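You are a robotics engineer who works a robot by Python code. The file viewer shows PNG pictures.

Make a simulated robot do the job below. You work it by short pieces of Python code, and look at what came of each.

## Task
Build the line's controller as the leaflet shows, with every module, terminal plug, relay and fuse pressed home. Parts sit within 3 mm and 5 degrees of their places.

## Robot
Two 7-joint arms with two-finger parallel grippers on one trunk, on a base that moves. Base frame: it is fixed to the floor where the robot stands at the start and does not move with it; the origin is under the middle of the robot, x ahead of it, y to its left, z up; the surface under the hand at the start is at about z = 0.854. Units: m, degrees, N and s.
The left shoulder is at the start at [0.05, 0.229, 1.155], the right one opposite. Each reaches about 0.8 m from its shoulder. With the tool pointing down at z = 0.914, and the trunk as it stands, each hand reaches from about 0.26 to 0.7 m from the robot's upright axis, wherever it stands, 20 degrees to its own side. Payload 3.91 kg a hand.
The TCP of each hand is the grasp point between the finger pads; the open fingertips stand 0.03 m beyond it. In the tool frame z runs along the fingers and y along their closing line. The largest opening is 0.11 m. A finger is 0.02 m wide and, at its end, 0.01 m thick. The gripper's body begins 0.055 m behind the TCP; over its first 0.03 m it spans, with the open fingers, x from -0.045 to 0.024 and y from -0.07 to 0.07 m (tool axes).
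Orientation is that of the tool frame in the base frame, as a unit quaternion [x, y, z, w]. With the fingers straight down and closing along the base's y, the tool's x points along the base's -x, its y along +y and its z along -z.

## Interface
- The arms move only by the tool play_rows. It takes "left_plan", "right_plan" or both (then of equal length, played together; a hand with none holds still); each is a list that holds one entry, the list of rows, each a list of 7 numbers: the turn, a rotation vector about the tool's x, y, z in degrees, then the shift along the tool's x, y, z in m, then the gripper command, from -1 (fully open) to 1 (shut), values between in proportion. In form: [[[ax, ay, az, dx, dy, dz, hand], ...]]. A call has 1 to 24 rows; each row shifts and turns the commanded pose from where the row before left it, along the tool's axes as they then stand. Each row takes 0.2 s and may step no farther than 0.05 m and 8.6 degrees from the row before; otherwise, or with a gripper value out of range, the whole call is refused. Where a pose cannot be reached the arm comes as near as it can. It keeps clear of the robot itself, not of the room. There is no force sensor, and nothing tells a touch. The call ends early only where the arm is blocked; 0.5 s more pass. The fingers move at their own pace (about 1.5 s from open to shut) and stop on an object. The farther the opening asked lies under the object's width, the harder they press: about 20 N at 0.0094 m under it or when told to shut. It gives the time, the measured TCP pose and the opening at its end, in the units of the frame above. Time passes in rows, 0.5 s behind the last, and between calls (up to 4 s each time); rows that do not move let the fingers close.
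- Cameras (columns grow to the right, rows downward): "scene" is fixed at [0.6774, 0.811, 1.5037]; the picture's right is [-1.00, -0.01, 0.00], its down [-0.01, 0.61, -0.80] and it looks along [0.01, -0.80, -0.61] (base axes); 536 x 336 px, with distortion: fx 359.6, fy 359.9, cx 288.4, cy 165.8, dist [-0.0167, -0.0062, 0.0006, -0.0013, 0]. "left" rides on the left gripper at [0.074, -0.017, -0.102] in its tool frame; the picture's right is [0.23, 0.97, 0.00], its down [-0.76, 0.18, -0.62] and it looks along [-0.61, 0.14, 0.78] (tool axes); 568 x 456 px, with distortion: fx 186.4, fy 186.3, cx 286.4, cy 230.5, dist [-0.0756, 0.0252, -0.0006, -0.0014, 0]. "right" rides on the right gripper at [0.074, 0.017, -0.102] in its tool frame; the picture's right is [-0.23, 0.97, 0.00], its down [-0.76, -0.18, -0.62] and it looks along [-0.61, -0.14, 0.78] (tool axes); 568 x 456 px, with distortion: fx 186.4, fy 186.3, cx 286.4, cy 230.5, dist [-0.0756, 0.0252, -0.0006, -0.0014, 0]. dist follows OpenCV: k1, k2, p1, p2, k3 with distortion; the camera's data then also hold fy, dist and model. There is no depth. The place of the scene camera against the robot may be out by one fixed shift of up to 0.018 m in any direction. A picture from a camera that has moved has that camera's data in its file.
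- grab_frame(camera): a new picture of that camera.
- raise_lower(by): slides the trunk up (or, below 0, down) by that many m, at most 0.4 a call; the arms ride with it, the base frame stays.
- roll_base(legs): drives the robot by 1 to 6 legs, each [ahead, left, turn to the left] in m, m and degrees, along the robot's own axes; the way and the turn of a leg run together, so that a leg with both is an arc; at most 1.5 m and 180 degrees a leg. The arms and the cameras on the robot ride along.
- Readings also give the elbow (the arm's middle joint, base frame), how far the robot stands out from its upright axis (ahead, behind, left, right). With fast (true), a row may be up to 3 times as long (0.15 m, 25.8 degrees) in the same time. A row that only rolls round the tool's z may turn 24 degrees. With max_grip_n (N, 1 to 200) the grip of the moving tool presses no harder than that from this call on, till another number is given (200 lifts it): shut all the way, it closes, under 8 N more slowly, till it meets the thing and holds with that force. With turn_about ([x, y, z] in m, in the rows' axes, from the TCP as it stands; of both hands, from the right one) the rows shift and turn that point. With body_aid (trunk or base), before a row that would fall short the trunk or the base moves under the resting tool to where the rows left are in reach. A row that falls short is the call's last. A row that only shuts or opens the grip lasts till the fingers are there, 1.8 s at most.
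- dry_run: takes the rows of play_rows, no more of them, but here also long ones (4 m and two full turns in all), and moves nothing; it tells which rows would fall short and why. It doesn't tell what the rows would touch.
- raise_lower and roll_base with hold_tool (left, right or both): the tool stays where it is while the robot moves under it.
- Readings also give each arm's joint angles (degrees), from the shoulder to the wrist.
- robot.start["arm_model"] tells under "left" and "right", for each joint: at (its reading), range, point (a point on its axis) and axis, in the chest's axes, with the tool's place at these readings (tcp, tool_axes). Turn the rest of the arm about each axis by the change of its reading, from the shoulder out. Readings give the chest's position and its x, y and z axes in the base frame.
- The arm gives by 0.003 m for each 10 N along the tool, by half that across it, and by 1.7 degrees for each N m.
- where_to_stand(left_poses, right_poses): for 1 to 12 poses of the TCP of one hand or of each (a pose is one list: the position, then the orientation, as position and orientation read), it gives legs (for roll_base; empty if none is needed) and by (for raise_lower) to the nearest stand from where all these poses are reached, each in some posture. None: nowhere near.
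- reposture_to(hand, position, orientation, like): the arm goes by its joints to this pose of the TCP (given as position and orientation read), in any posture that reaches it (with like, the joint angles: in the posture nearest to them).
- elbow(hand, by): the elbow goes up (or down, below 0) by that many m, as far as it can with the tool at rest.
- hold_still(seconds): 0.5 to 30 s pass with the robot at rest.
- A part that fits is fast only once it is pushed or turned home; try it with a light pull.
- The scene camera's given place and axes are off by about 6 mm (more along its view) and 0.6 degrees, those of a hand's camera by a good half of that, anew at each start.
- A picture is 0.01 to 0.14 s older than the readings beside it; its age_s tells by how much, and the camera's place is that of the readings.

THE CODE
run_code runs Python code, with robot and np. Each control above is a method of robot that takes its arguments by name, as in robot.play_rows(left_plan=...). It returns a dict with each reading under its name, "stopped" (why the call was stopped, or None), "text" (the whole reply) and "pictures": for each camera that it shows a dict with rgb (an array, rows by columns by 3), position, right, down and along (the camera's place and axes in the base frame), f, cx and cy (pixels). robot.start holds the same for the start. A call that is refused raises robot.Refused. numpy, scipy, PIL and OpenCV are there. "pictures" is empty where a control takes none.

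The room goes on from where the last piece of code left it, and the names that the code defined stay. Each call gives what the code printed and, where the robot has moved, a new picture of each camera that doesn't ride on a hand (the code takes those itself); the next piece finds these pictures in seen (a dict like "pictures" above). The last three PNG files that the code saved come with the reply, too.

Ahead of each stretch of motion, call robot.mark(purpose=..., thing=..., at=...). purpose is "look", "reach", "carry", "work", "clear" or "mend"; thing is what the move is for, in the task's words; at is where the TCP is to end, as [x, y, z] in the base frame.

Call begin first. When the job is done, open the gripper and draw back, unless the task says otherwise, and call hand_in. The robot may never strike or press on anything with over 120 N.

Request:
begin()

```text
The code runs in /workdir/runs/start0.
time_s: 0.0
left_position: [0.3969, 0.1261, 1.1318]
left_orientation: [-0.001, 1.0, 0.0, 0.0]
left_grip_width: 0.1103
left_joint angles: [99.4, 34.5, -69.8, 106.0, -74.5, 112.0, -104.0]
left_elbow: [0.3114, 0.3871, 1.2036]
right_position: [0.4214, -0.2288, 1.1735]
right_orientation: [0.0, 1.0, 0.0, 0.0]
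right_grip_width: 0.11
right_joint angles: [108.5, 47.6, -75.5, 99.0, 108.2, -115.2, 57.1]
right_elbow: [0.2617, -0.4441, 1.2294]
trunk travel left (down, up): [-0.375, 0.128]
robot x, y, heading: [-0.0009, -0.0025, 0.1]
stands out: [0.469, 0.295, 0.455, 0.513]
chest position: [0.0004, -0.0007, 1.155]
chest axes: [[1.0, 0.0, 0.0], [0.0, 1.0, 0.0], [0.0, 0.0, 1.0]]
at 0 s; pictures: scene
```

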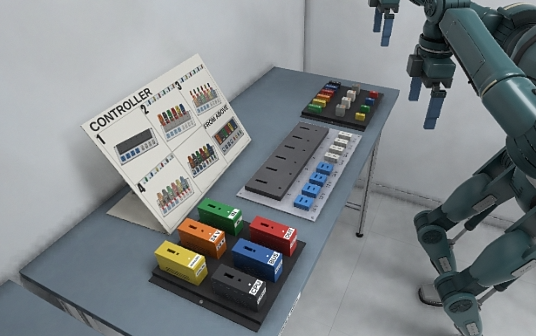

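```python
from PIL import Image
import cv2, json
print(robot.start.keys())
for k,v in robot.start.items():
    if k not in('pictures','text'): print(k,v)
P={}
for c in ['scene','left','right']:
    r=robot.grab_frame(camera=c)
    p=r['pictures'][c]; P[c]=p
    print(c,{k:v for k,v in p.items() if k!='rgb'})
    im=Image.fromarray(p['rgb']); im.resize((im.width*3,im.height*3),Image.LANCZOS).save(f'{c}.png')
```

```text
dict_keys(['stopped', 'text', 'time_s', 'left_position', 'left_orientation', 'left_grip_width', 'left_joint angles', 'left_elbow', 'right_position', 'right_orientation', 'right_grip_width', 'right_joint angles', 'right_elbow', 'trunk travel left (down, up)', 'robot x, y, heading', 'stands out', 'chest position', 'chest axes', 'pictures', 'arm_model'])
stopped None
time_s 0.0
left_position [0.3969, 0.1261, 1.1318]
left_orientation [-0.001, 1.0, 0.0, 0.0]
left_grip_width 0.1103
left_joint angles [99.4, 34.5, -69.8, 106.0, -74.5, 112.0, -104.0]
left_elbow [0.3114, 0.3871, 1.2036]
right_position [0.4214, -0.2288, 1.1735]
right_orientation [0.0, 1.0, 0.0, 0.0]
right_grip_width 0.11
right_joint angles [108.5, 47.6, -75.5, 99.0, 108.2, -115.2, 57.1]
right_elbow [0.2617, -0.4441, 1.2294]
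trunk travel left (down, up) [-0.375, 0.128]
robot x, y, heading [-0.0009, -0.0025, 0.1]
stands out [0.469, 0.295, 0.455, 0.513]
chest position [0.0004, -0.0007, 1.155]
chest axes [[1.0, 0.0, 0.0], [0.0, 1.0, 0.0], [0.0, 0.0, 1.0]]
arm_model {'left': {'at': [99.39, 34.48, -69.76, 106.04, -74.53, 111.95, -104.0], 'range': [[-66.0, 170.0], [-23.0, 147.0], [-147.0, 147.0], [2.0, 144.0], [-164.0, 164.0], [-115.0, 115.0], [-172.0, 172.0]], 'point': [[0.05, 0.1646, 0.0], [0.05, 0.229, 0.0], [0.1256, 0.2816, 0.0125], [0.3115, 0.389, 0.0502], [0.3513, 0.3092, 0.0911], [0.3971, 0.1257, 0.1674], [0.3971, 0.1257, 0.1124]], 'axis': [[0.0, -1.0, 0.0], [-0.1631, 0.0, 0.9866], [-0.8133, -0.5661, -0.1344], [0.3462, -0.2852, -0.8937], [-0.2247, 0.8997, -0.3742], [0.9702, 0.2423, 0.0001], [-0.0002, 0.0004, 1.0]], 'slides': [False, False, False, False, False, False, False], 'tcp': [0.3971, 0.1256, -0.0226], 'tool_axes': [[-1.0, -0.0004, -0.0002], [-0.0004, 1.0, -0.0004], [0.0002, -0.0004, -1.0]]}, 'right': {'at': [108.49, 47.61, -75.49, 98.96, 108.25, -115.17, 57.08], 'range': [[-66.0, 170.0], [-23.0, 147.0], [-147.0, 147.0], [2.0, 144.0], [-164.0, 164.0], [-115.0, 115.0], [-172.0, 172.0]], 'point': [[0.05, -0.1646, 0.0], [0.05, -0.229, 0.0], [0.1095, -0.2977, 0.0199], [0.2602, -0.4449, 0.0756], [0.3219, -0.3845, 0.1221], [0.4222, -0.2295, 0.2088], [0.4222, -0.2295, 0.1538]], 'axis': [[0.0, -1.0, 0.0], [0.3171, 0.0, -0.9484], [0.6394, -0.7385, 0.2138], [-0.4824, -0.1689, 0.8595], [0.4918, 0.7598, 0.4253], [0.8395, -0.5434, 0.0001], [0.0001, 0.0, -1.0]], 'slides': [False, False, False, False, False, False, False], 'tcp': [0.4223, -0.2295, 0.0188], 'tool_axes': [[-1.0, -0.0001, -0.0001], [-0.0001, 1.0, 0.0], [0.0001, 0.0, -1.0]]}}
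scene {'position': array([0.6774, 0.811 , 1.5037]), 'right': array([-1.    , -0.0099,  0.    ]), 'down': array([-0.006 ,  0.6055, -0.7958]), 'along': array([ 0.0079, -0.7958, -0.6055]), 'f': 359.6, 'cx': 288.4, 'cy': 165.8, 'fy': 359.9, 'dist': array([-0.0167, -0.0062,  0.0006, -0.0013,  0.    ]), 'model': 'radial', 'age_s': 0.082}
left {'position': array([0.323 , 0.1085, 1.2334]), 'right': array([-2.283e-01,  9.735e-01, -7.000e-04]), 'down': array([0.7614, 0.179 , 0.6231]), 'along': array([ 0.6068,  0.1418, -0.7821]), 'f': 186.4, 'cx': 286.4, 'cy': 230.5, 'fy': 186.3, 'dist': array([-0.0756,  0.0252, -0.0006, -0.0014,  0.    ]), 'model': 'radial', 'age_s': 0.025}
right {'position': array([ 0.3483, -0.211 ,  1.2755]), 'right': array([ 2.264e-01,  9.741e-01, -2.000e-04]), 'down': array([ 0.7615, -0.1768,  0.6236]), 'along': array([ 0.6073, -0.1413, -0.7818]), 'f': 186.4, 'cx': 286.4, 'cy': 230.5, 'fy': 186.3, 'dist': array([-0.0756,  0.0252, -0.0006, -0.0014,  0.    ]), 'model': 'radial', 'age_s': 0.044}
at 0 s; pictures: scene.png, left.png, right.png
```

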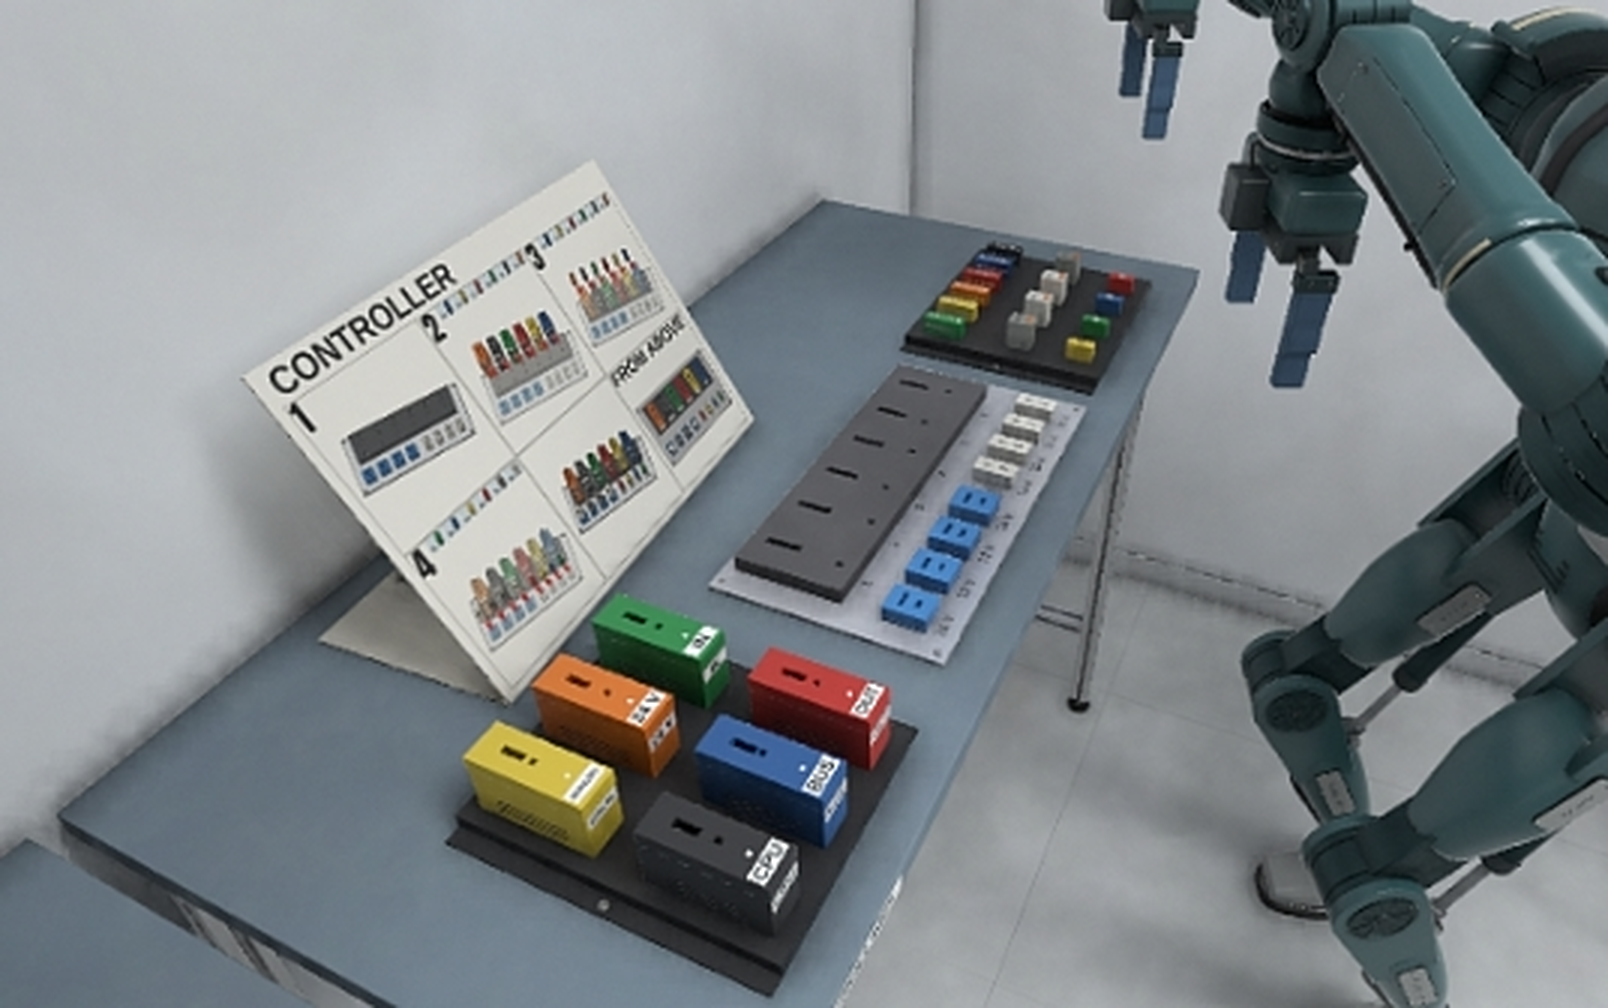

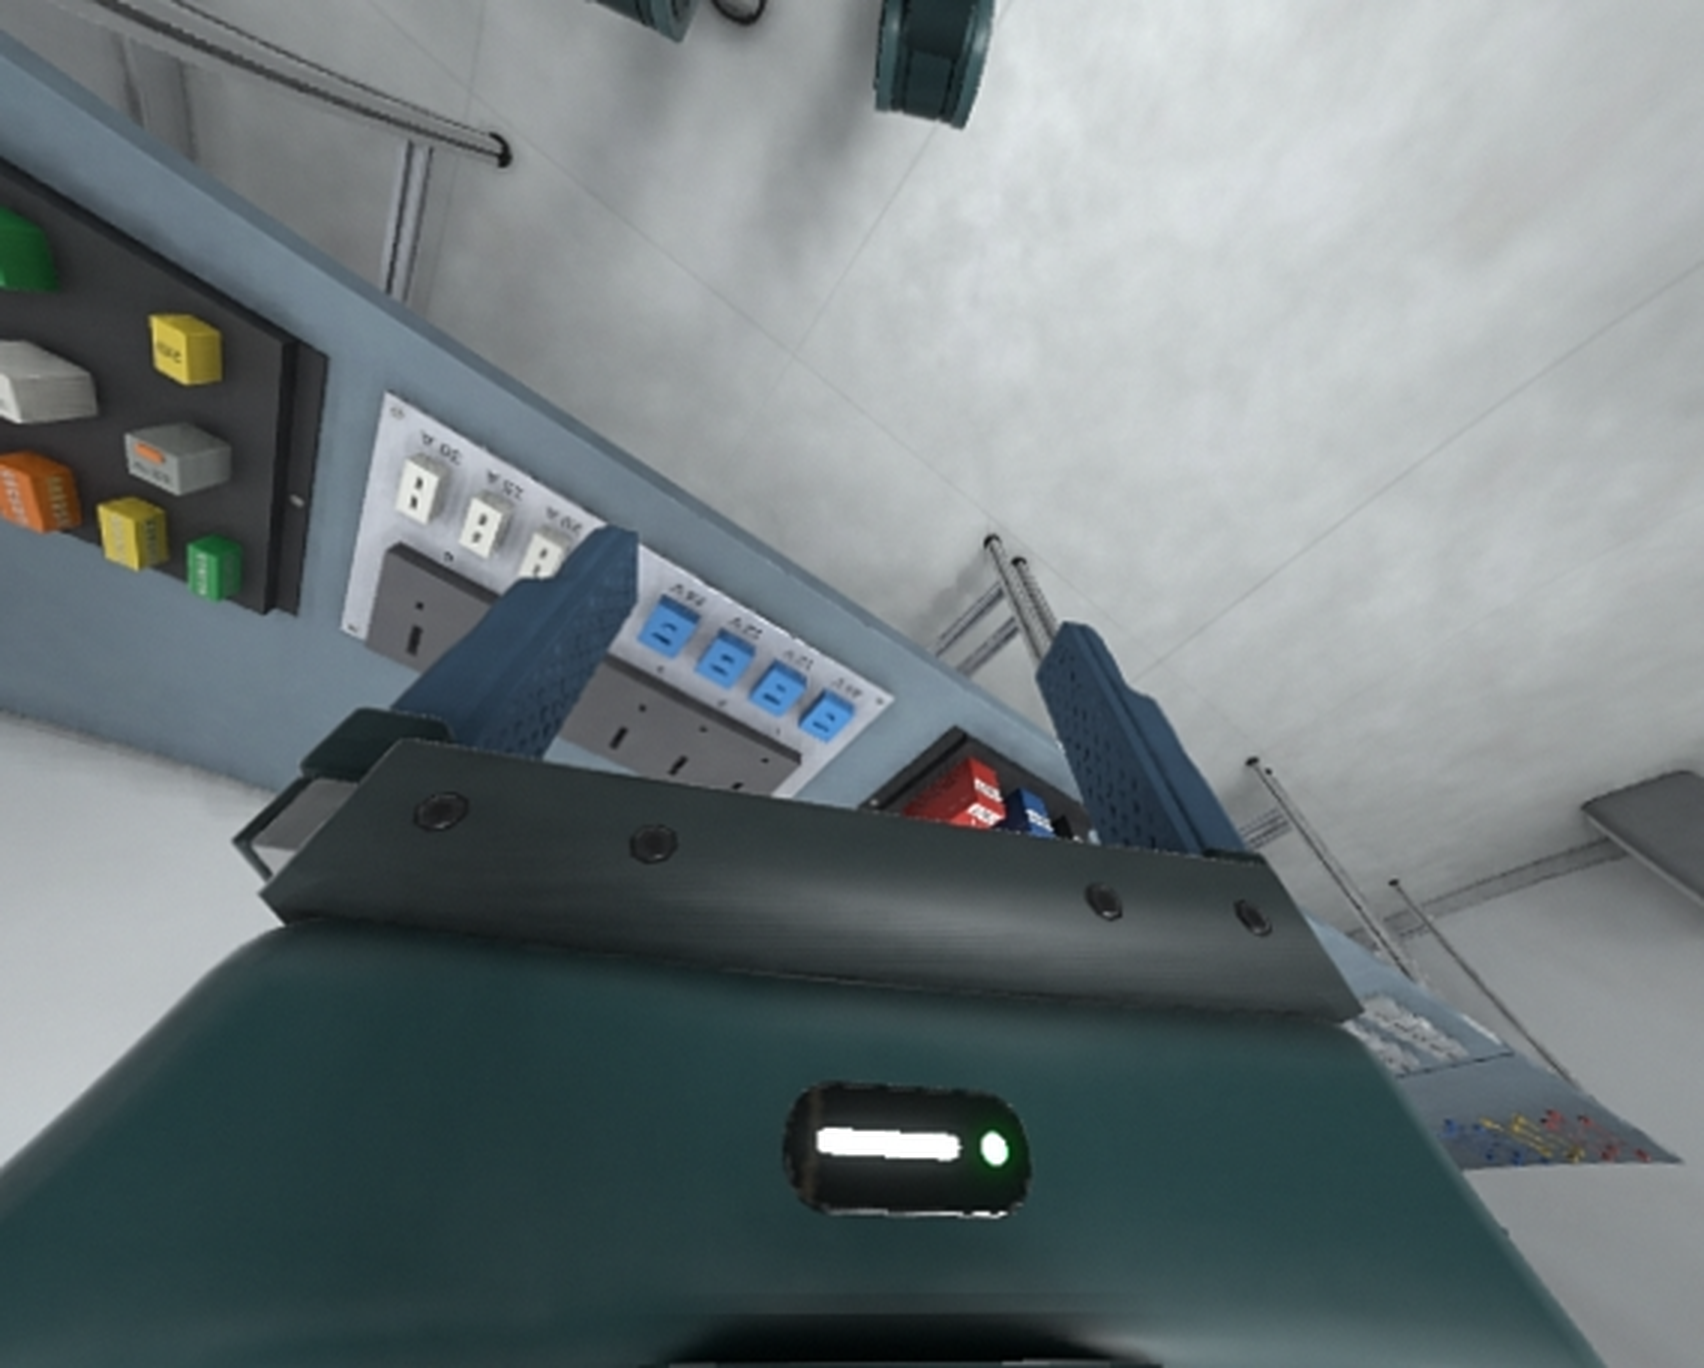

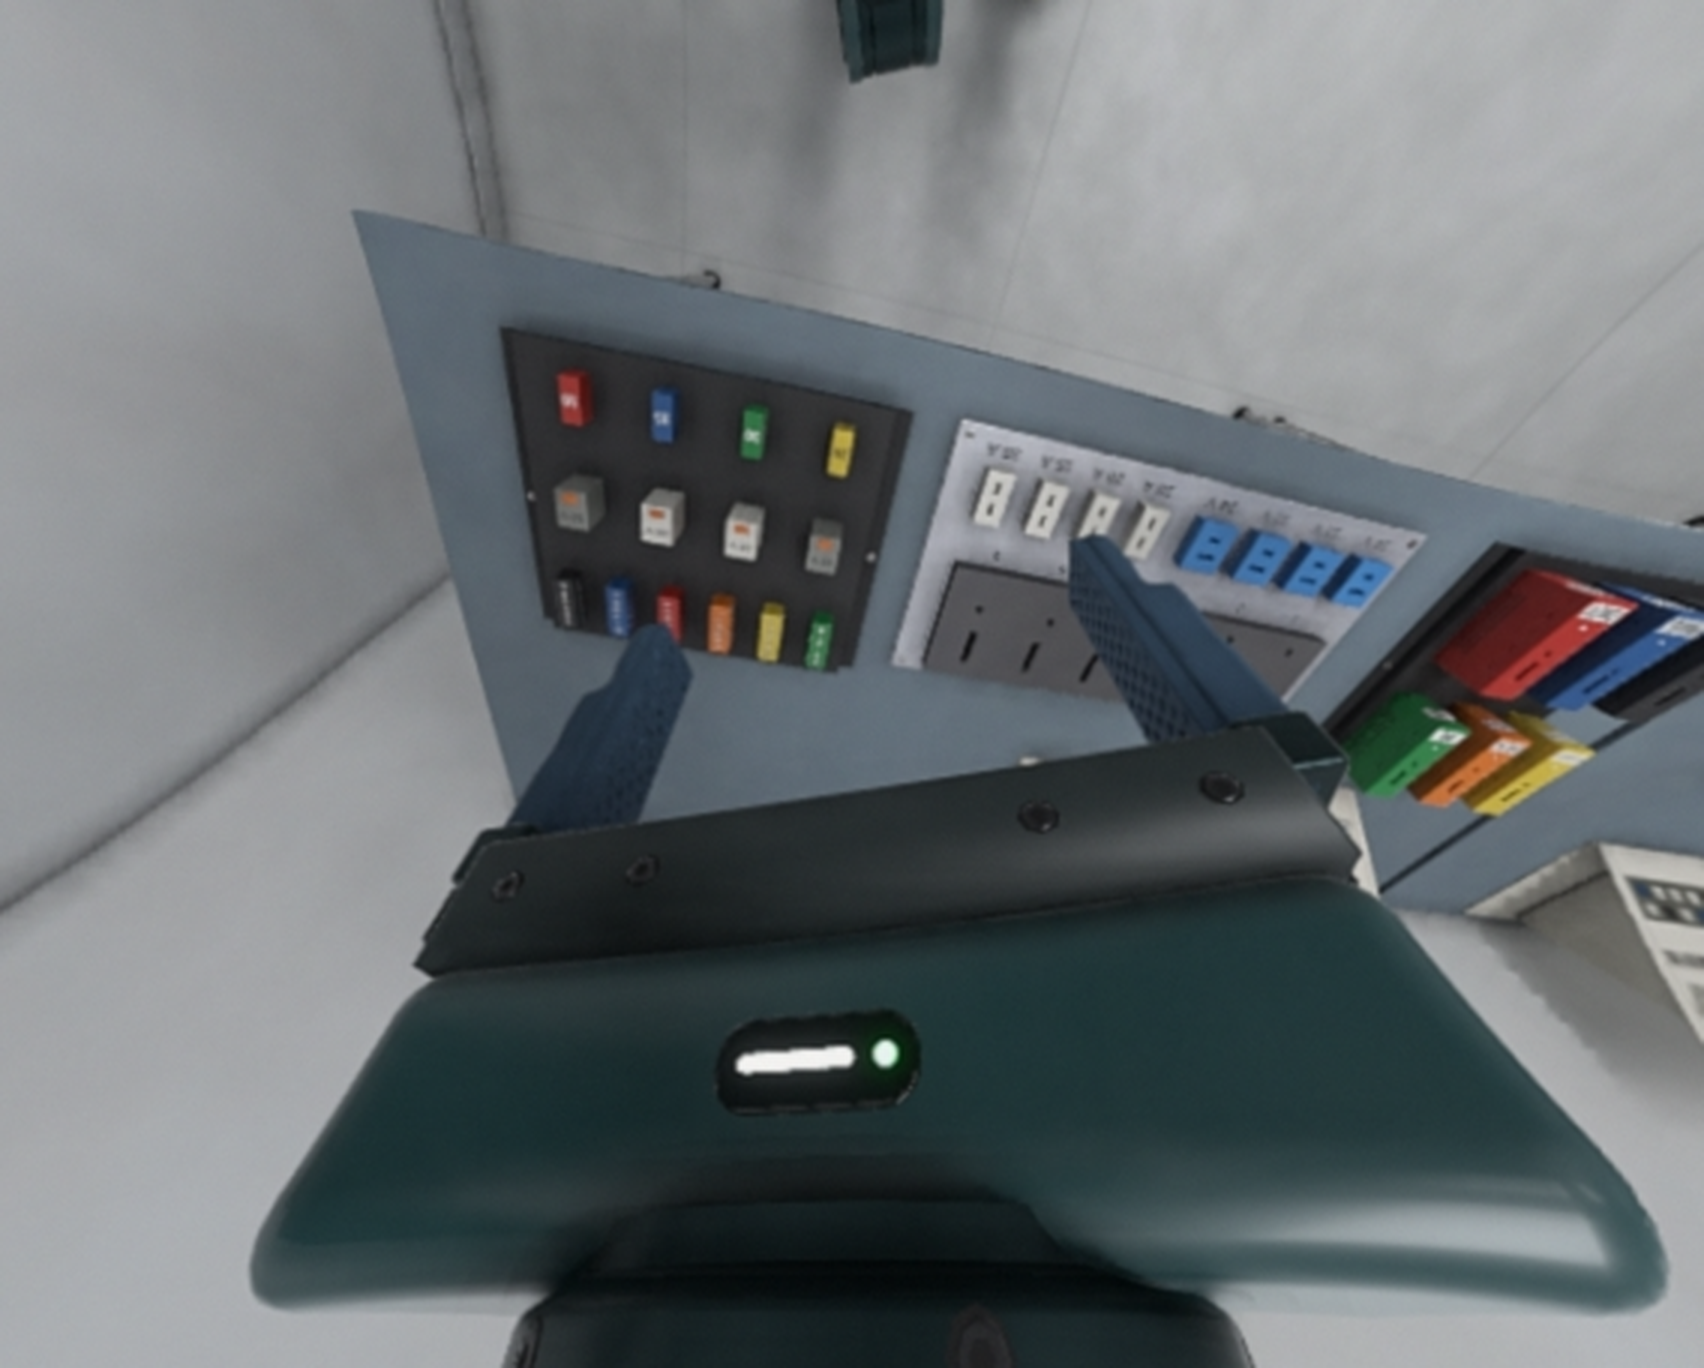

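```python
from scipy.spatial.transform import Rotation as Rot
def grab(c,n=1):
    ps=[robot.grab_frame(camera=c)['pictures'][c] for i in range(n)]
    p=dict(ps[-1]); p['rgb']=np.mean([q['rgb'].astype(np.float32) for q in ps],0)
    return p
def KD(p): return np.array([[p['f'],0,p['cx']],[0,p['fy'],p['cy']],[0,0,1.]]),np.array(p['dist'],float)
def RW(p):
    M=np.array([p['right'],p['down'],p['along']],float); u,s,vt=np.linalg.svd(M); return u@vt
def proj(p,X):
    X=np.asarray(X,float); sh=X.shape[:-1]
    c=(X.reshape(-1,3)-p['position'])@RW(p).T
    x=c[:,0]/c[:,2]; y=c[:,1]/c[:,2]; k1,k2,p1,p2,k3=p['dist']; r2=x*x+y*y
    g=1+k1*r2+k2*r2**2+k3*r2**3
    xd=x*g+2*p1*x*y+p2*(r2+2*x*x); yd=y*g+p1*(r2+2*y*y)+2*p2*x*y
    uv=np.stack([xd*p['f']+p['cx'],yd*p['fy']+p['cy']],-1)
    uv[c[:,2]<=0]=-1e4
    return uv.reshape(*sh,2)
def ray(p,uv):
    K,D=KD(p); uv=np.asarray(uv,float).reshape(-1,1,2)
    n=cv2.undistortPointsIter(uv,K,D,None,None,(3,100,1e-10)).reshape(-1,2)
    d=np.c_[n,np.ones(len(n))]@RW(p); return d/np.linalg.norm(d,axis=1)[:,None]
def onz(p,uv,z):
    d=ray(p,uv); t=(z-p['position'][2])/d[:,2]; return p['position']+d*t[:,None]
def u8(a): return np.clip(a,0,255).astype(np.uint8)
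def save(a,name): Image.fromarray(u8(a)).save(name)
def crop(p,x0,y0,x1,y1,s,name=None):
    a=cv2.resize(np.asarray(p['rgb'],np.float32)[y0:y1,x0:x1],None,fx=s,fy=s,interpolation=cv2.INTER_CUBIC)
    if name: save(a,name)
    return a
def plane(p,O,U,V,w,h):
    g=np.asarray(O)+np.arange(w)[None,:,None]*np.asarray(U)+np.arange(h)[:,None,None]*np.asarray(V)
    uv=proj(p,g).astype(np.float32)
    return cv2.remap(np.asarray(p['rgb'],np.float32),uv[...,0],uv[...,1],cv2.INTER_CUBIC)
def top(p,z,x0,x1,y0,y1,res=0.0005,name=None,grid=0.05):
    # up = +x, left = +y
    w=int((y1-y0)/res); h=int((x1-x0)/res)
    a=u8(plane(p,[x1,y1,z],[0,-res,0],[-res,0,0],w,h)).copy()
    if grid:
        for x in np.arange(np.ceil(x0/grid)*grid,x1,grid):
            r=int(round((x1-x)/res)); cv2.line(a,(0,r),(12,r),(255,0,255),1); cv2.putText(a,f'{x:.3f}',(14,r+4),0,0.4,(255,0,255),1)
            for y in np.arange(np.ceil(y0/grid)*grid,y1,grid):
                c=int(round((y1-y)/res)); cv2.drawMarker(a,(c,r),(255,0,255),0,5,1)
        for y in np.arange(np.ceil(y0/grid)*grid,y1,grid):
            c=int(round((y1-y)/res)); cv2.putText(a,f'{y:.3f}',(c-18,12),0,0.4,(255,0,255),1)
    if name: save(a,name)
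    return a
S0=grab('scene',12); L0=grab('left',6); R0=grab('right',6)
src=np.float32([[243,376],[594,159],[756,417],[509,702]])/3-1/3
H=cv2.getPerspectiveTransform(src,np.float32([[0,0],[1500,0],[1500,1050],[0,1050]]))
save(cv2.warpPerspective(S0['rgb'],H,(1500,1050),flags=cv2.INTER_LANCZOS4),'leaf.png')
top(S0,0.86,0.3,0.95,-0.55,0.55,0.0007,'t1.png'); top(R0,0.86,0.3,0.95,-0.55,0.55,0.0007,'t2.png')
print(onz(S0,src[2:],0.854))
```

```text
[[ 0.80897619 -0.18995734  0.854     ]
 [ 0.96810084  0.22795169  0.854     ]]
at 0 s; pictures: leaf.png, t1.png, t2.png
```

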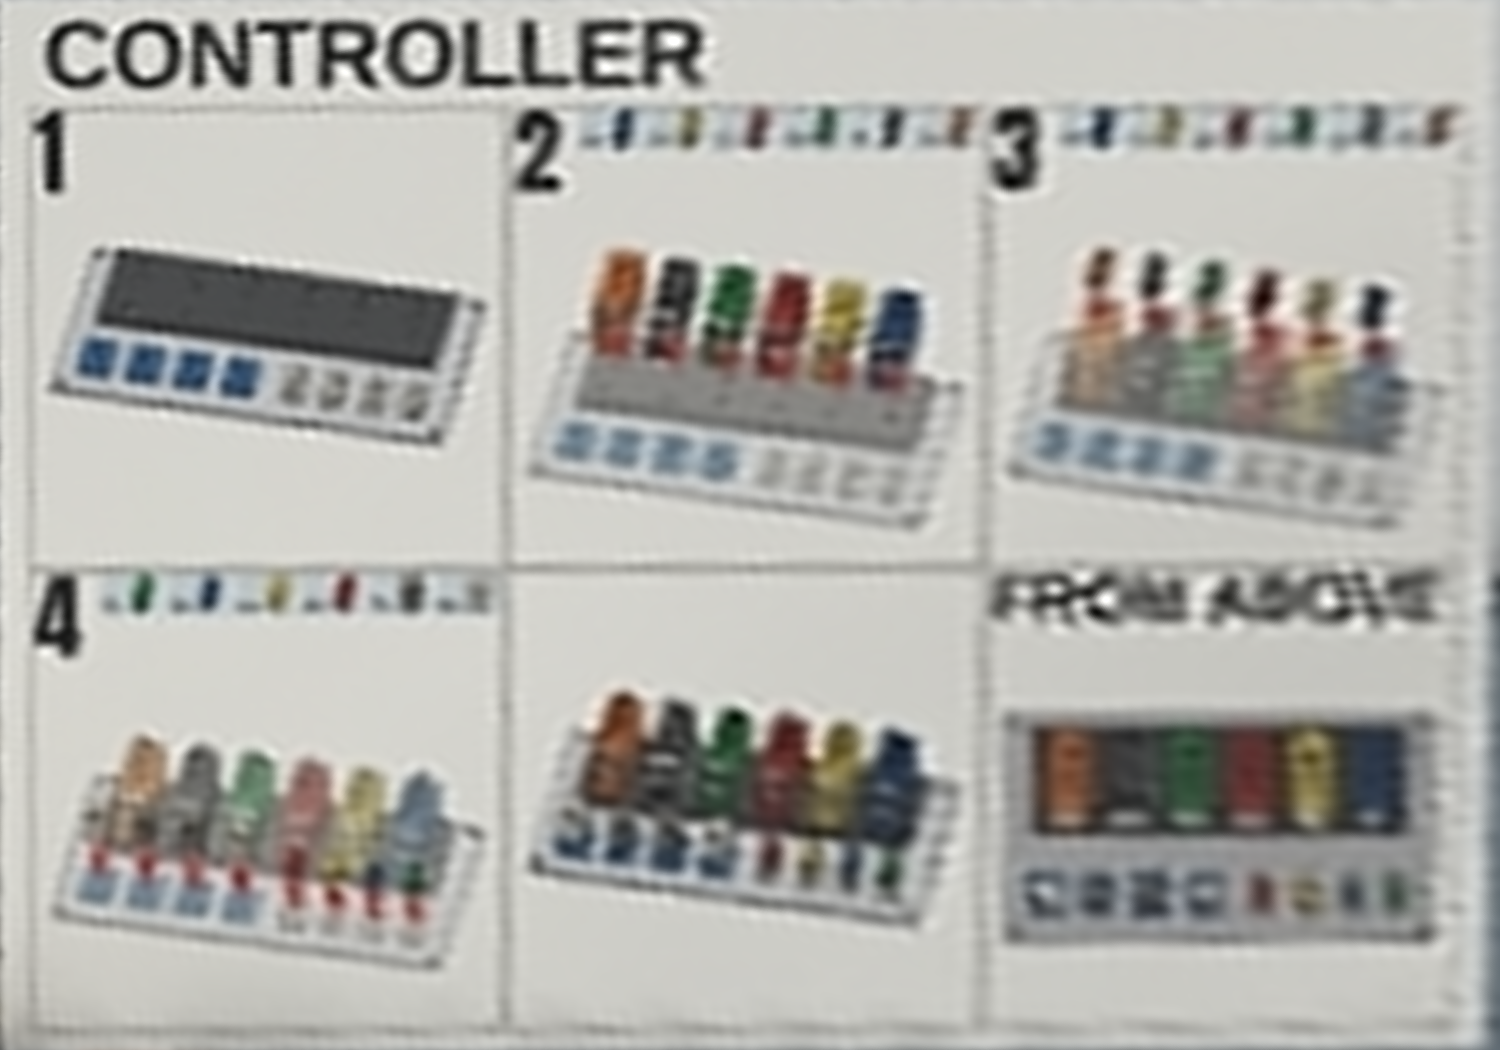

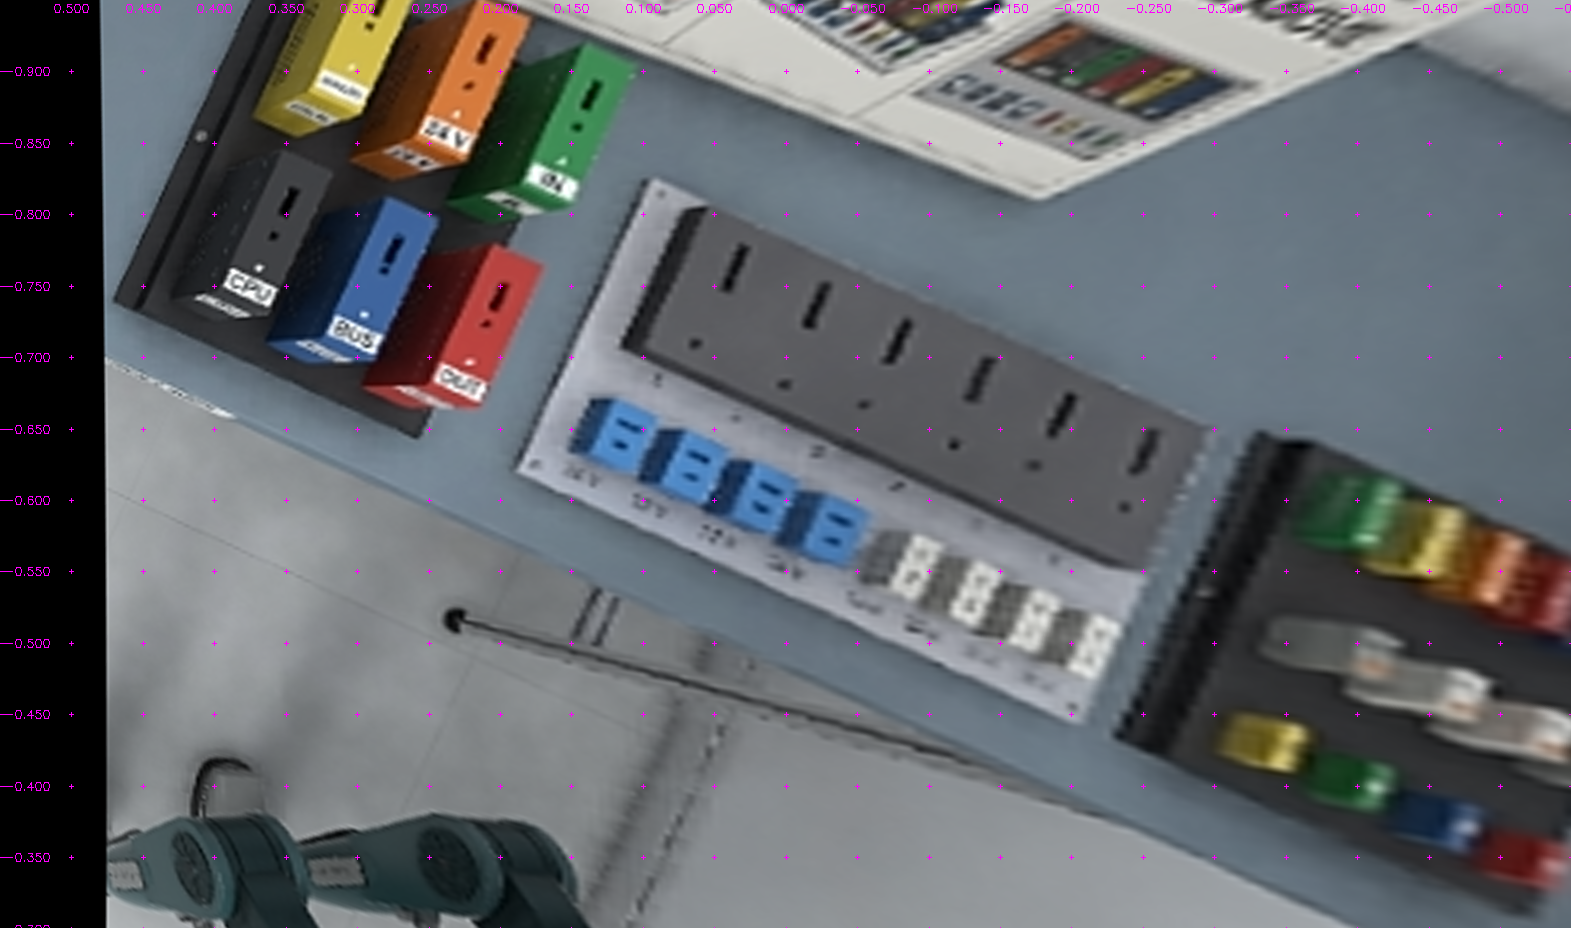

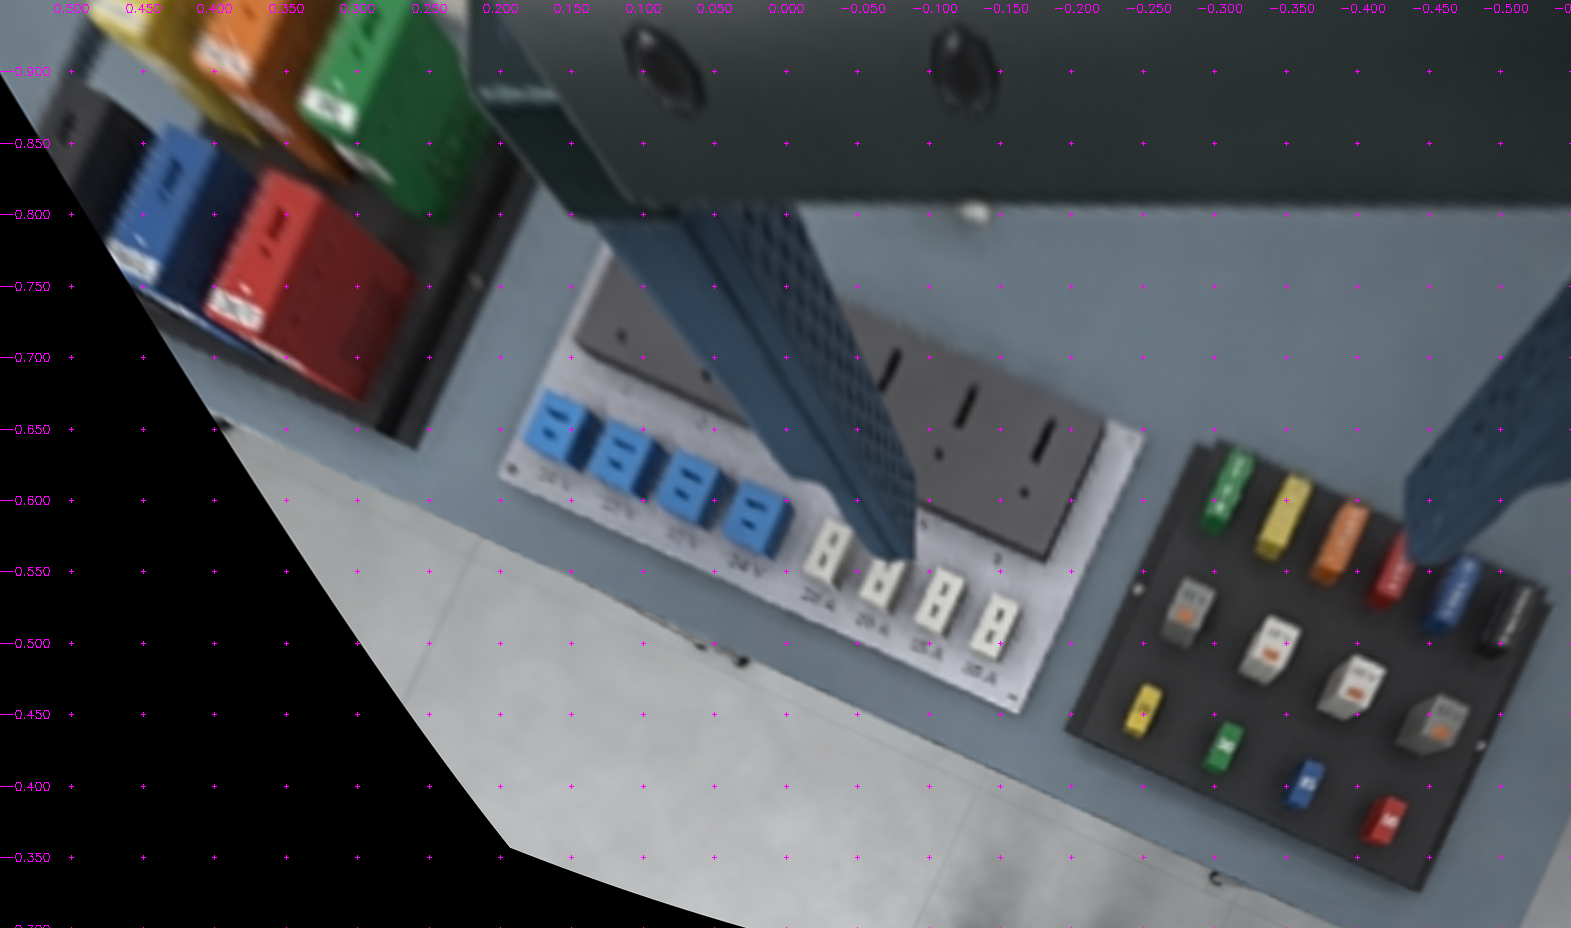

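```python
def tri(obs):
    A=np.zeros((3,3));b=np.zeros(3)
    for p,uv in obs:
        d=ray(p,uv)[0]; M=np.eye(3)-np.outer(d,d); A+=M; b+=M@p['position']
    X=np.linalg.solve(A,b); return X,[np.round(proj(p,X)-uv,2) for p,uv in obs]
f3=lambda x,y:np.array([x/3-1/3,y/3-1/3])
A=tri([(L0,f3(387,392)),(R0,f3(962,419))]);B=tri([(L0,f3(895,699)),(R0,f3(1428,534))]);C=tri([(L0,f3(340,629)),(R0,f3(891,664))])
print(A,B,C,sep='\n')
d=B[0]-A[0]; print(np.degrees(np.arctan2(d[0],d[1])),np.linalg.norm(d))
TH=np.radians(-24.3)
Nn=np.array([np.cos(TH),np.sin(TH),0]); Tt=np.array([-np.sin(TH),np.cos(TH),0]); Zz=np.array([0,0,1.])
def W(n,t,z): return n*Nn+t*Tt+z*Zz
def NT(X): X=np.asarray(X); return np.stack([X@Nn,X@Tt,X[...,2]],-1)
def topT(p,z,n0,n1,t0,t1,res=0.0005,name=None,grid=0.05):
    w=int(round((t1-t0)/res)); h=int(round((n1-n0)/res))
    a=u8(plane(p,W(n1,t1,z),-res*Tt,-res*Nn,w,h)).copy()
    if grid:
        for x in np.arange(np.ceil(n0/grid)*grid,n1,grid):
            r=int(round((n1-x)/res)); cv2.putText(a,f'{x:.3f}',(2,r+4),0,0.4,(255,0,255),1)
            for y in np.arange(np.ceil(t0/grid)*grid,t1,grid):
                c=int(round((t1-y)/res)); cv2.drawMarker(a,(c,r),(255,0,255),0,5,1)
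        for y in np.arange(np.ceil(t0/grid)*grid,t1,grid):
            c=int(round((t1-y)/res)); cv2.putText(a,f'{y:.3f}',(c-18,12),0,0.4,(255,0,255),1)
    if name: save(a,name)
    return a
print(NT(A[0]),NT(B[0]),NT(C[0]))
topT(S0,0.94,0.4,0.85,0.3,0.85,0.0005,'t1.png'); topT(R0,0.89,0.4,0.8,-0.3,0.45,0.0005,'t2.png')
crop(S0,380,150,536,336,6,'t3.png')
Rdown=Rot.from_euler('z',TH)*Rot.from_quat([0,1,0,0]); qd=list(Rdown.as_quat())
lp=[list(W(n,t,z))+qd for n,t,z in [(0.66,0.69,0.93),(0.66,0.69,1.05),(0.53,0.54,0.93),(0.64,0.09,0.93),(0.64,0.09,1.05),(0.64,0.39,0.93)]]
rp=[list(W(n,t,z))+qd for n,t,z in [(0.68,-0.24,0.91),(0.51,-0.22,0.91),(0.66,0.39,0.97),(0.66,0.39,1.05),(0.53,0.40,0.92),(0.53,0.4,1.02)]]
print(robot.where_to_stand(left_poses=lp,right_poses=rp)['text'])
```

```text
(array([ 0.44914292, -0.16258435,  0.86092952]), [array([0.16, 0.83]), array([-0.17, -0.69])])
(array([0.61971248, 0.20929802, 0.8521466 ]), [array([-0.01,  0.25]), array([-0.09, -0.25])])
(array([ 0.64367988, -0.25093663,  0.86204274]), [array([-0.  , -0.05]), array([0.01, 0.04])])
24.639283947867877 0.409228075433344
[0.47625612 0.03664885 0.86092952] [0.47867885 0.44577549 0.8521466 ] [0.68991597 0.03617905 0.86204274]
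legs: None
by: None
at 0 s; pictures: scene, t1.png, t2.png, t3.png
```

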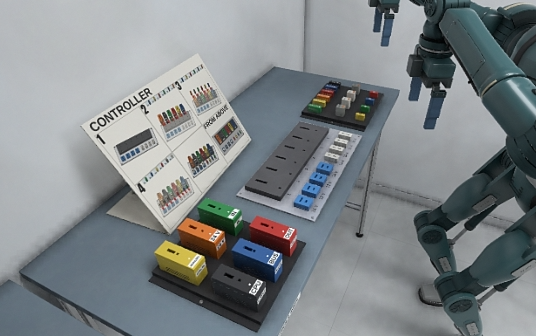

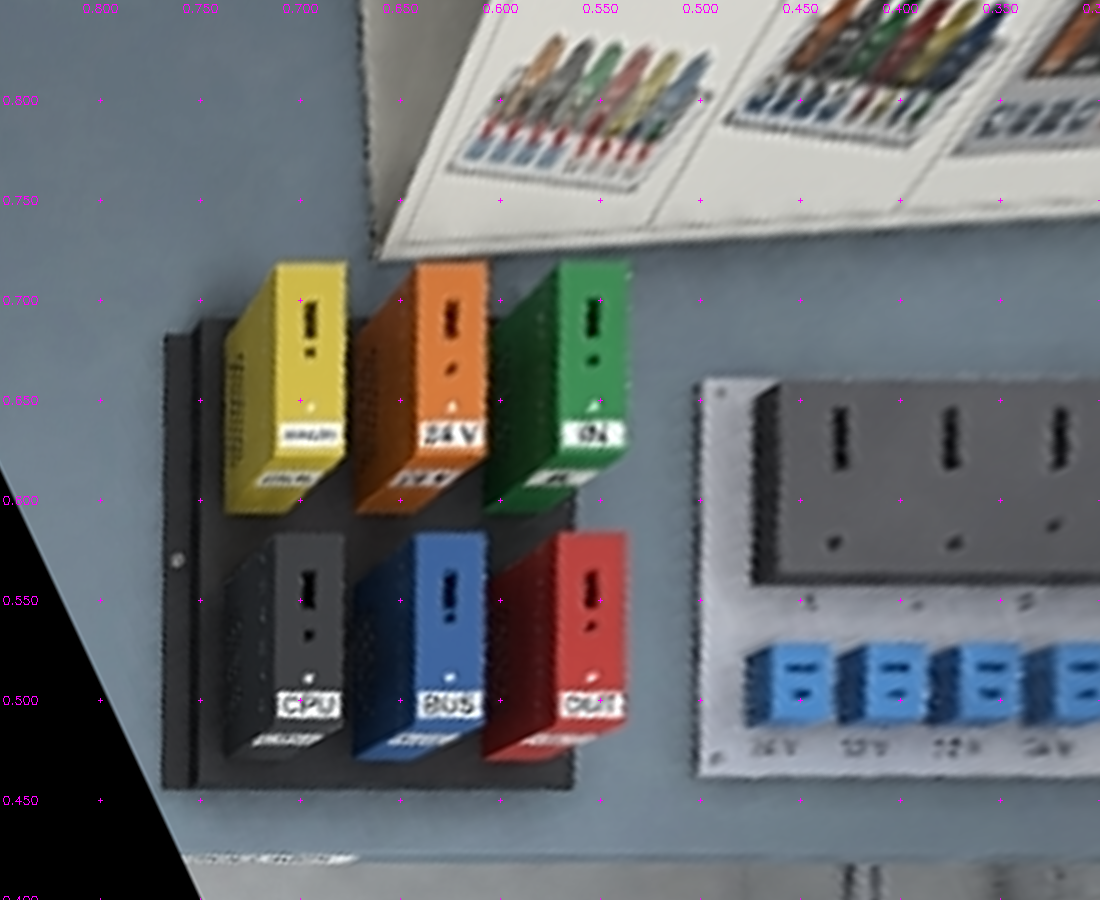

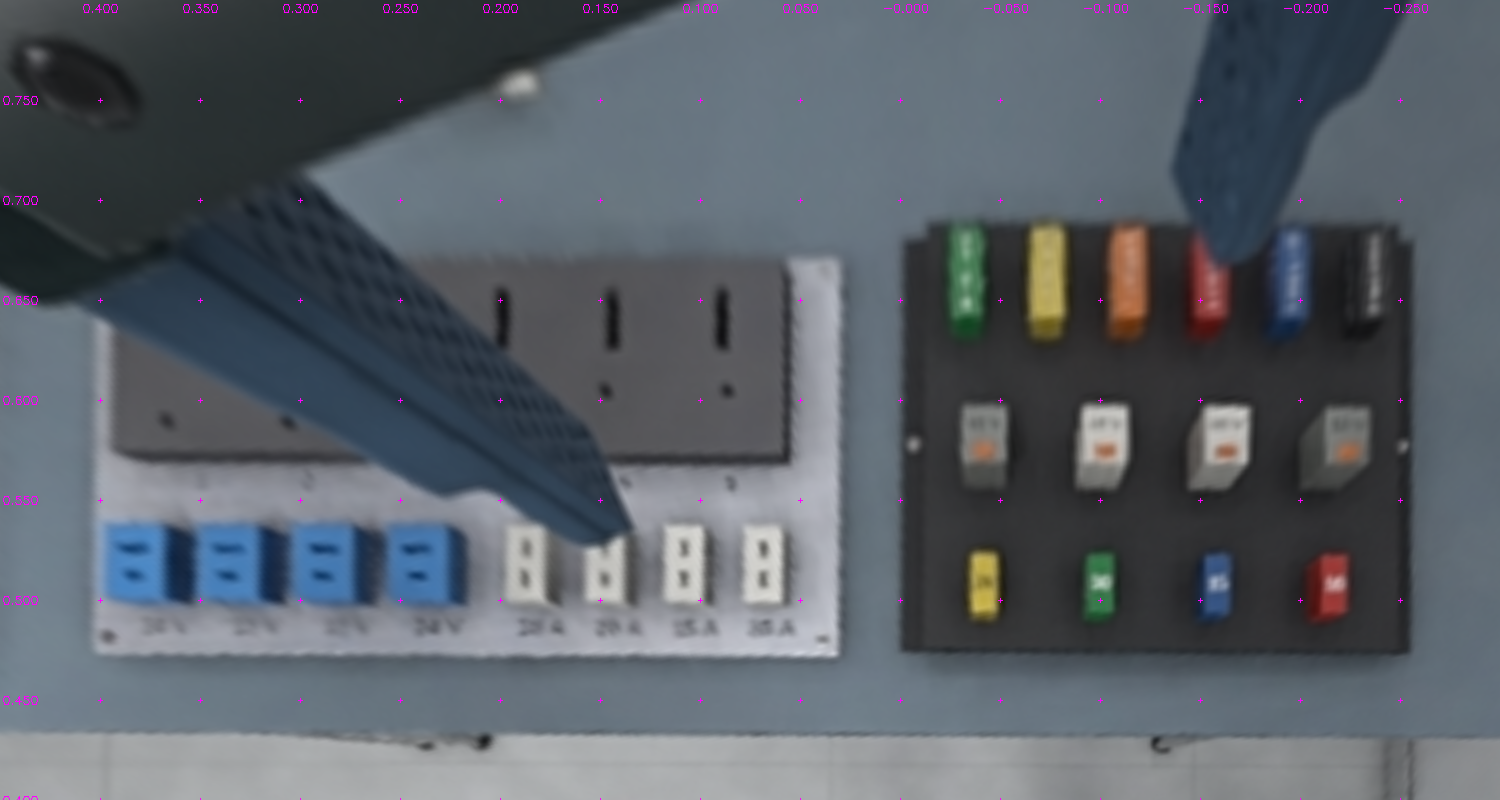

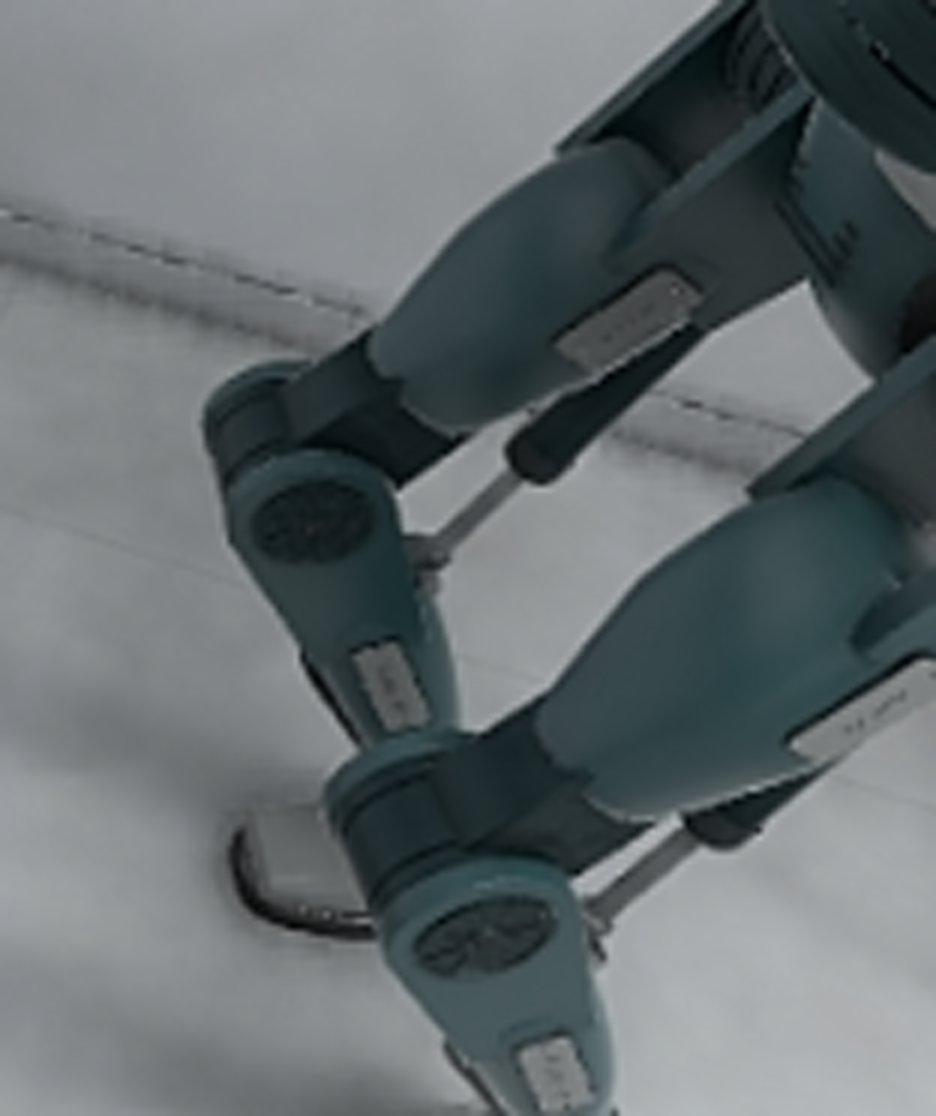

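```python
from scipy.optimize import least_squares
AM=robot.start['arm_model']
def fk(h,q,full=False):
    m=AM[h]; R=np.eye(3); p=np.zeros(3); pts=[]
    for i in range(7):
        a=np.array(m['axis'][i]); a=a/np.linalg.norm(a); o=np.array(m['point'][i])
        pts.append(R@o+p)
        Ri=Rot.from_rotvec(a*np.radians(q[i]-m['at'][i])).as_matrix()
        p=p+R@(o-Ri@o); R=R@Ri
    T=R@np.array(m['tcp'])+p; Rt=R@np.array(m['tool_axes']).T
    return (T,Rt,pts) if full else (T,Rt)
def ik(h,X,Rm,q0=None,marg=3):
    m=AM[h]; lo=np.array(m['range'])[:,0]+marg; hi=np.array(m['range'])[:,1]-marg
    q0=np.clip(np.array(m['at'] if q0 is None else q0,float),lo+.1,hi-.1)
    def f(q):
        T,Rt=fk(h,q); return np.r_[(T-X)*1000,Rot.from_matrix(Rt@Rm.T).as_rotvec()*300,(q-q0)*0.002]
    s=least_squares(f,q0,bounds=(lo,hi),max_nfev=60); return s.x,np.linalg.norm(s.fun[:6])
Rd0=Rot.from_quat([0,1,0,0]).as_matrix()
for zc in (1.155,1.08):
  for h,sg in (('left',1),):
    print('chest',zc)
    for z in (0.92,1.04):
      print(' z',z)
      for x in (0.33,0.40,0.47,0.54):
        print('  x',x,[ (y,int(ik(h,np.array([x,y*sg,z-zc]),Rd0)[1])) for y in (-0.2,-0.15,-0.1,-0.05,0,0.3,0.4,0.5)])
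for lp_ in ([(0.66,0.68,0.93),(0.66,0.68,1.02),(0.53,0.54,0.93),(0.64,0.09,0.93),(0.64,0.09,1.02),(0.64,0.39,0.93)],):
    print(robot.where_to_stand(left_poses=[list(W(*a))+qd for a in lp_])['text'])
print(robot.where_to_stand(right_poses=rp)['text'])
```

```text
chest 1.155
 z 0.92
  x 0.33 [(-0.2, 2), (-0.15, 0), (-0.1, 0), (-0.05, 0), (0, 0), (0.3, 0), (0.4, 0), (0.5, 0)]
  x 0.4 [(-0.2, 9), (-0.15, 0), (-0.1, 0), (-0.05, 0), (0, 0), (0.3, 0), (0.4, 0), (0.5, 1)]
  x 0.47 [(-0.2, 28), (-0.15, 0), (-0.1, 0), (-0.05, 0), (0, 0), (0.3, 0), (0.4, 0), (0.5, 13)]
  x 0.54 [(-0.2, 57), (-0.15, 23), (-0.1, 0), (-0.05, 0), (0, 0), (0.3, 0), (0.4, 0), (0.5, 35)]
 z 1.04
  x 0.33 [(-0.2, 2), (-0.15, 0), (-0.1, 0), (-0.05, 0), (0, 0), (0.3, 0), (0.4, 0), (0.5, 0)]
  x 0.4 [(-0.2, 10), (-0.15, 0), (-0.1, 0), (-0.05, 0), (0, 0), (0.3, 0), (0.4, 0), (0.5, 1)]
  x 0.47 [(-0.2, 29), (-0.15, 0), (-0.1, 0), (-0.05, 0), (0, 0), (0.3, 0), (0.4, 0), (0.5, 15)]
  x 0.54 [(-0.2, 58), (-0.15, 25), (-0.1, 0), (-0.05, 0), (0, 0), (0.3, 0), (0.4, 0), (0.5, 38)]
chest 1.08
 z 0.92
  x 0.33 [(-0.2, 2), (-0.15, 0), (-0.1, 0), (-0.05, 0), (0, 0), (0.3, 0), (0.4, 0), (0.5, 0)]
  x 0.4 [(-0.2, 9), (-0.15, 0), (-0.1, 0), (-0.05, 0), (0, 0), (0.3, 0), (0.4, 0), (0.5, 1)]
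  x 0.47 [(-0.2, 27), (-0.15, 0), (-0.1, 0), (-0.05, 0), (0, 0), (0.3, 0), (0.4, 0), (0.5, 14)]
  x 0.54 [(-0.2, 56), (-0.15, 22), (-0.1, 0), (-0.05, 0), (0, 0), (0.3, 0), (0.4, 0), (0.5, 36)]
 z 1.04
  x 0.33 [(-0.2, 4), (-0.15, 0), (-0.1, 0), (-0.05, 0), (0, 0), (0.3, 0), (0.4, 0), (0.5, 0)]
  x 0.4 [(-0.2, 15), (-0.15, 0), (-0.1, 0), (-0.05, 0), (0, 0), (0.3, 0), (0.4, 0), (0.5, 3)]
  x 0.47 [(-0.2, 37), (-0.15, 0), (-0.1, 0), (-0.05, 0), (0, 0), (0.3, 0), (0.4, 0), (0.5, 20)]
  x 0.54 [(-0.2, 67), (-0.15, 34), (-0.1, 4), (-0.05, 0), (0, 0), (0.3, 0), (0.4, 0), (0.5, 46)]
legs: [[0.3, 0.0, 0.0], [0.0, 0.0, -15.0]]
by: 0.0
legs: [[0.3, 0.15, 0.0]]
by: 0.0
at 0 s; pictures: scene
```

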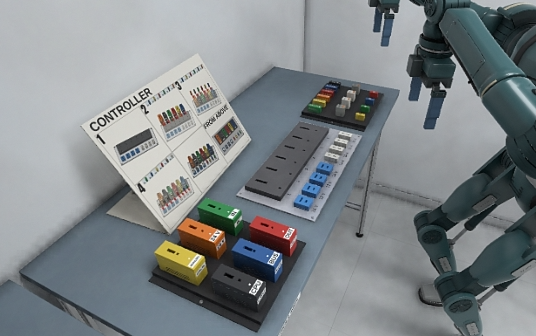

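```python
for n0,t0 in ((0.2,0.23),):
  for h,L in (('left',[(0.66,0.68,0.93),(0.66,0.68,1.02),(0.53,0.68,0.93),(0.53,0.54,0.93),(0.62,0.09,0.93),(0.62,0.09,1.02),(0.62,0.39,0.93)]),('right',[(0.665,-0.23,0.91),(0.665,-0.23,1.0),(0.51,-0.22,0.91),(0.645,0.39,0.97),(0.645,0.39,1.03),(0.52,0.40,0.92),(0.52,0.4,1.02),(0.52,0.07,.92)])):
    for a in L:
        X=np.array([a[0]-n0,a[1]-t0,a[2]-1.155]); q,e=ik(h,X,Rd0); T,Rt,pts=fk(h,q,True)
        print(h,a,np.round(q),round(e,1),np.round(pts[3],2))
```

```text
left (0.66, 0.68, 0.93) [  80.   71.  -83.   88.  -93.   87. -163.] 0.0 [ 0.17  0.52 -0.02]
left (0.66, 0.68, 1.02) [  88.   71.  -78.   87.  -91.  100. -163.] 0.0 [0.17 0.51 0.  ]
left (0.53, 0.68, 0.93) [  82.   95.  -89.  116.  -93.   83. -159.] 0.0 [0.05 0.54 0.  ]
left (0.53, 0.54, 0.93) [  79.   79.  -86.  130.  -96.   86. -129.] 0.0 [ 0.13  0.53 -0.01]
left (0.62, 0.09, 0.93) [  84.  -11.  -89.   70.  -96.   90. -100.] 0.0 [ 0.35  0.15 -0.03]
left (0.62, 0.09, 1.02) [  93.  -11.  -83.   69.  -89.   97. -100.] 0.0 [0.35 0.15 0.02]
left (0.62, 0.39, 0.93) [  77.   43.  -80.  111.  -99.   94. -113.] 0.0 [ 0.28  0.43 -0.05]
right (0.665, -0.23, 0.91) [ 80.  70. -86.  85.  87. -84.  14.] 0.0 [ 0.17 -0.51 -0.02]
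right (0.665, -0.23, 1.0) [ 93.  71. -88.  85.  91. -95.  14.] 0.0 [ 0.17 -0.52  0.01]
right (0.51, -0.22, 0.91) [ 88.  98. -99. 119.  85. -80.  21.] 0.0 [ 0.03 -0.54 -0.  ]
right (0.645, 0.39, 0.97) [ 93. -16. -94.  57.  95. -88.  74.] 0.0 [ 0.34 -0.12  0.02]
right (0.645, 0.39, 1.03) [ 98. -17. -88.  56.  97. -94.  73.] 0.0 [ 0.34 -0.12  0.04]
right (0.52, 0.4, 0.92) [ 83. -15. -92.  83.  84. -89.  98.] 0.0 [ 0.34 -0.13 -0.04]
right (0.52, 0.4, 1.02) [ 98. -15. -87.  83.  98. -92.  98.] 0.0 [ 0.34 -0.13  0.04]
right (0.52, 0.07, 0.92) [ 79.  50. -89. 133.  80. -90.  82.] 0.0 [ 0.26 -0.45 -0.04]
at 0 s; pictures: none, as the robot has not moved
```

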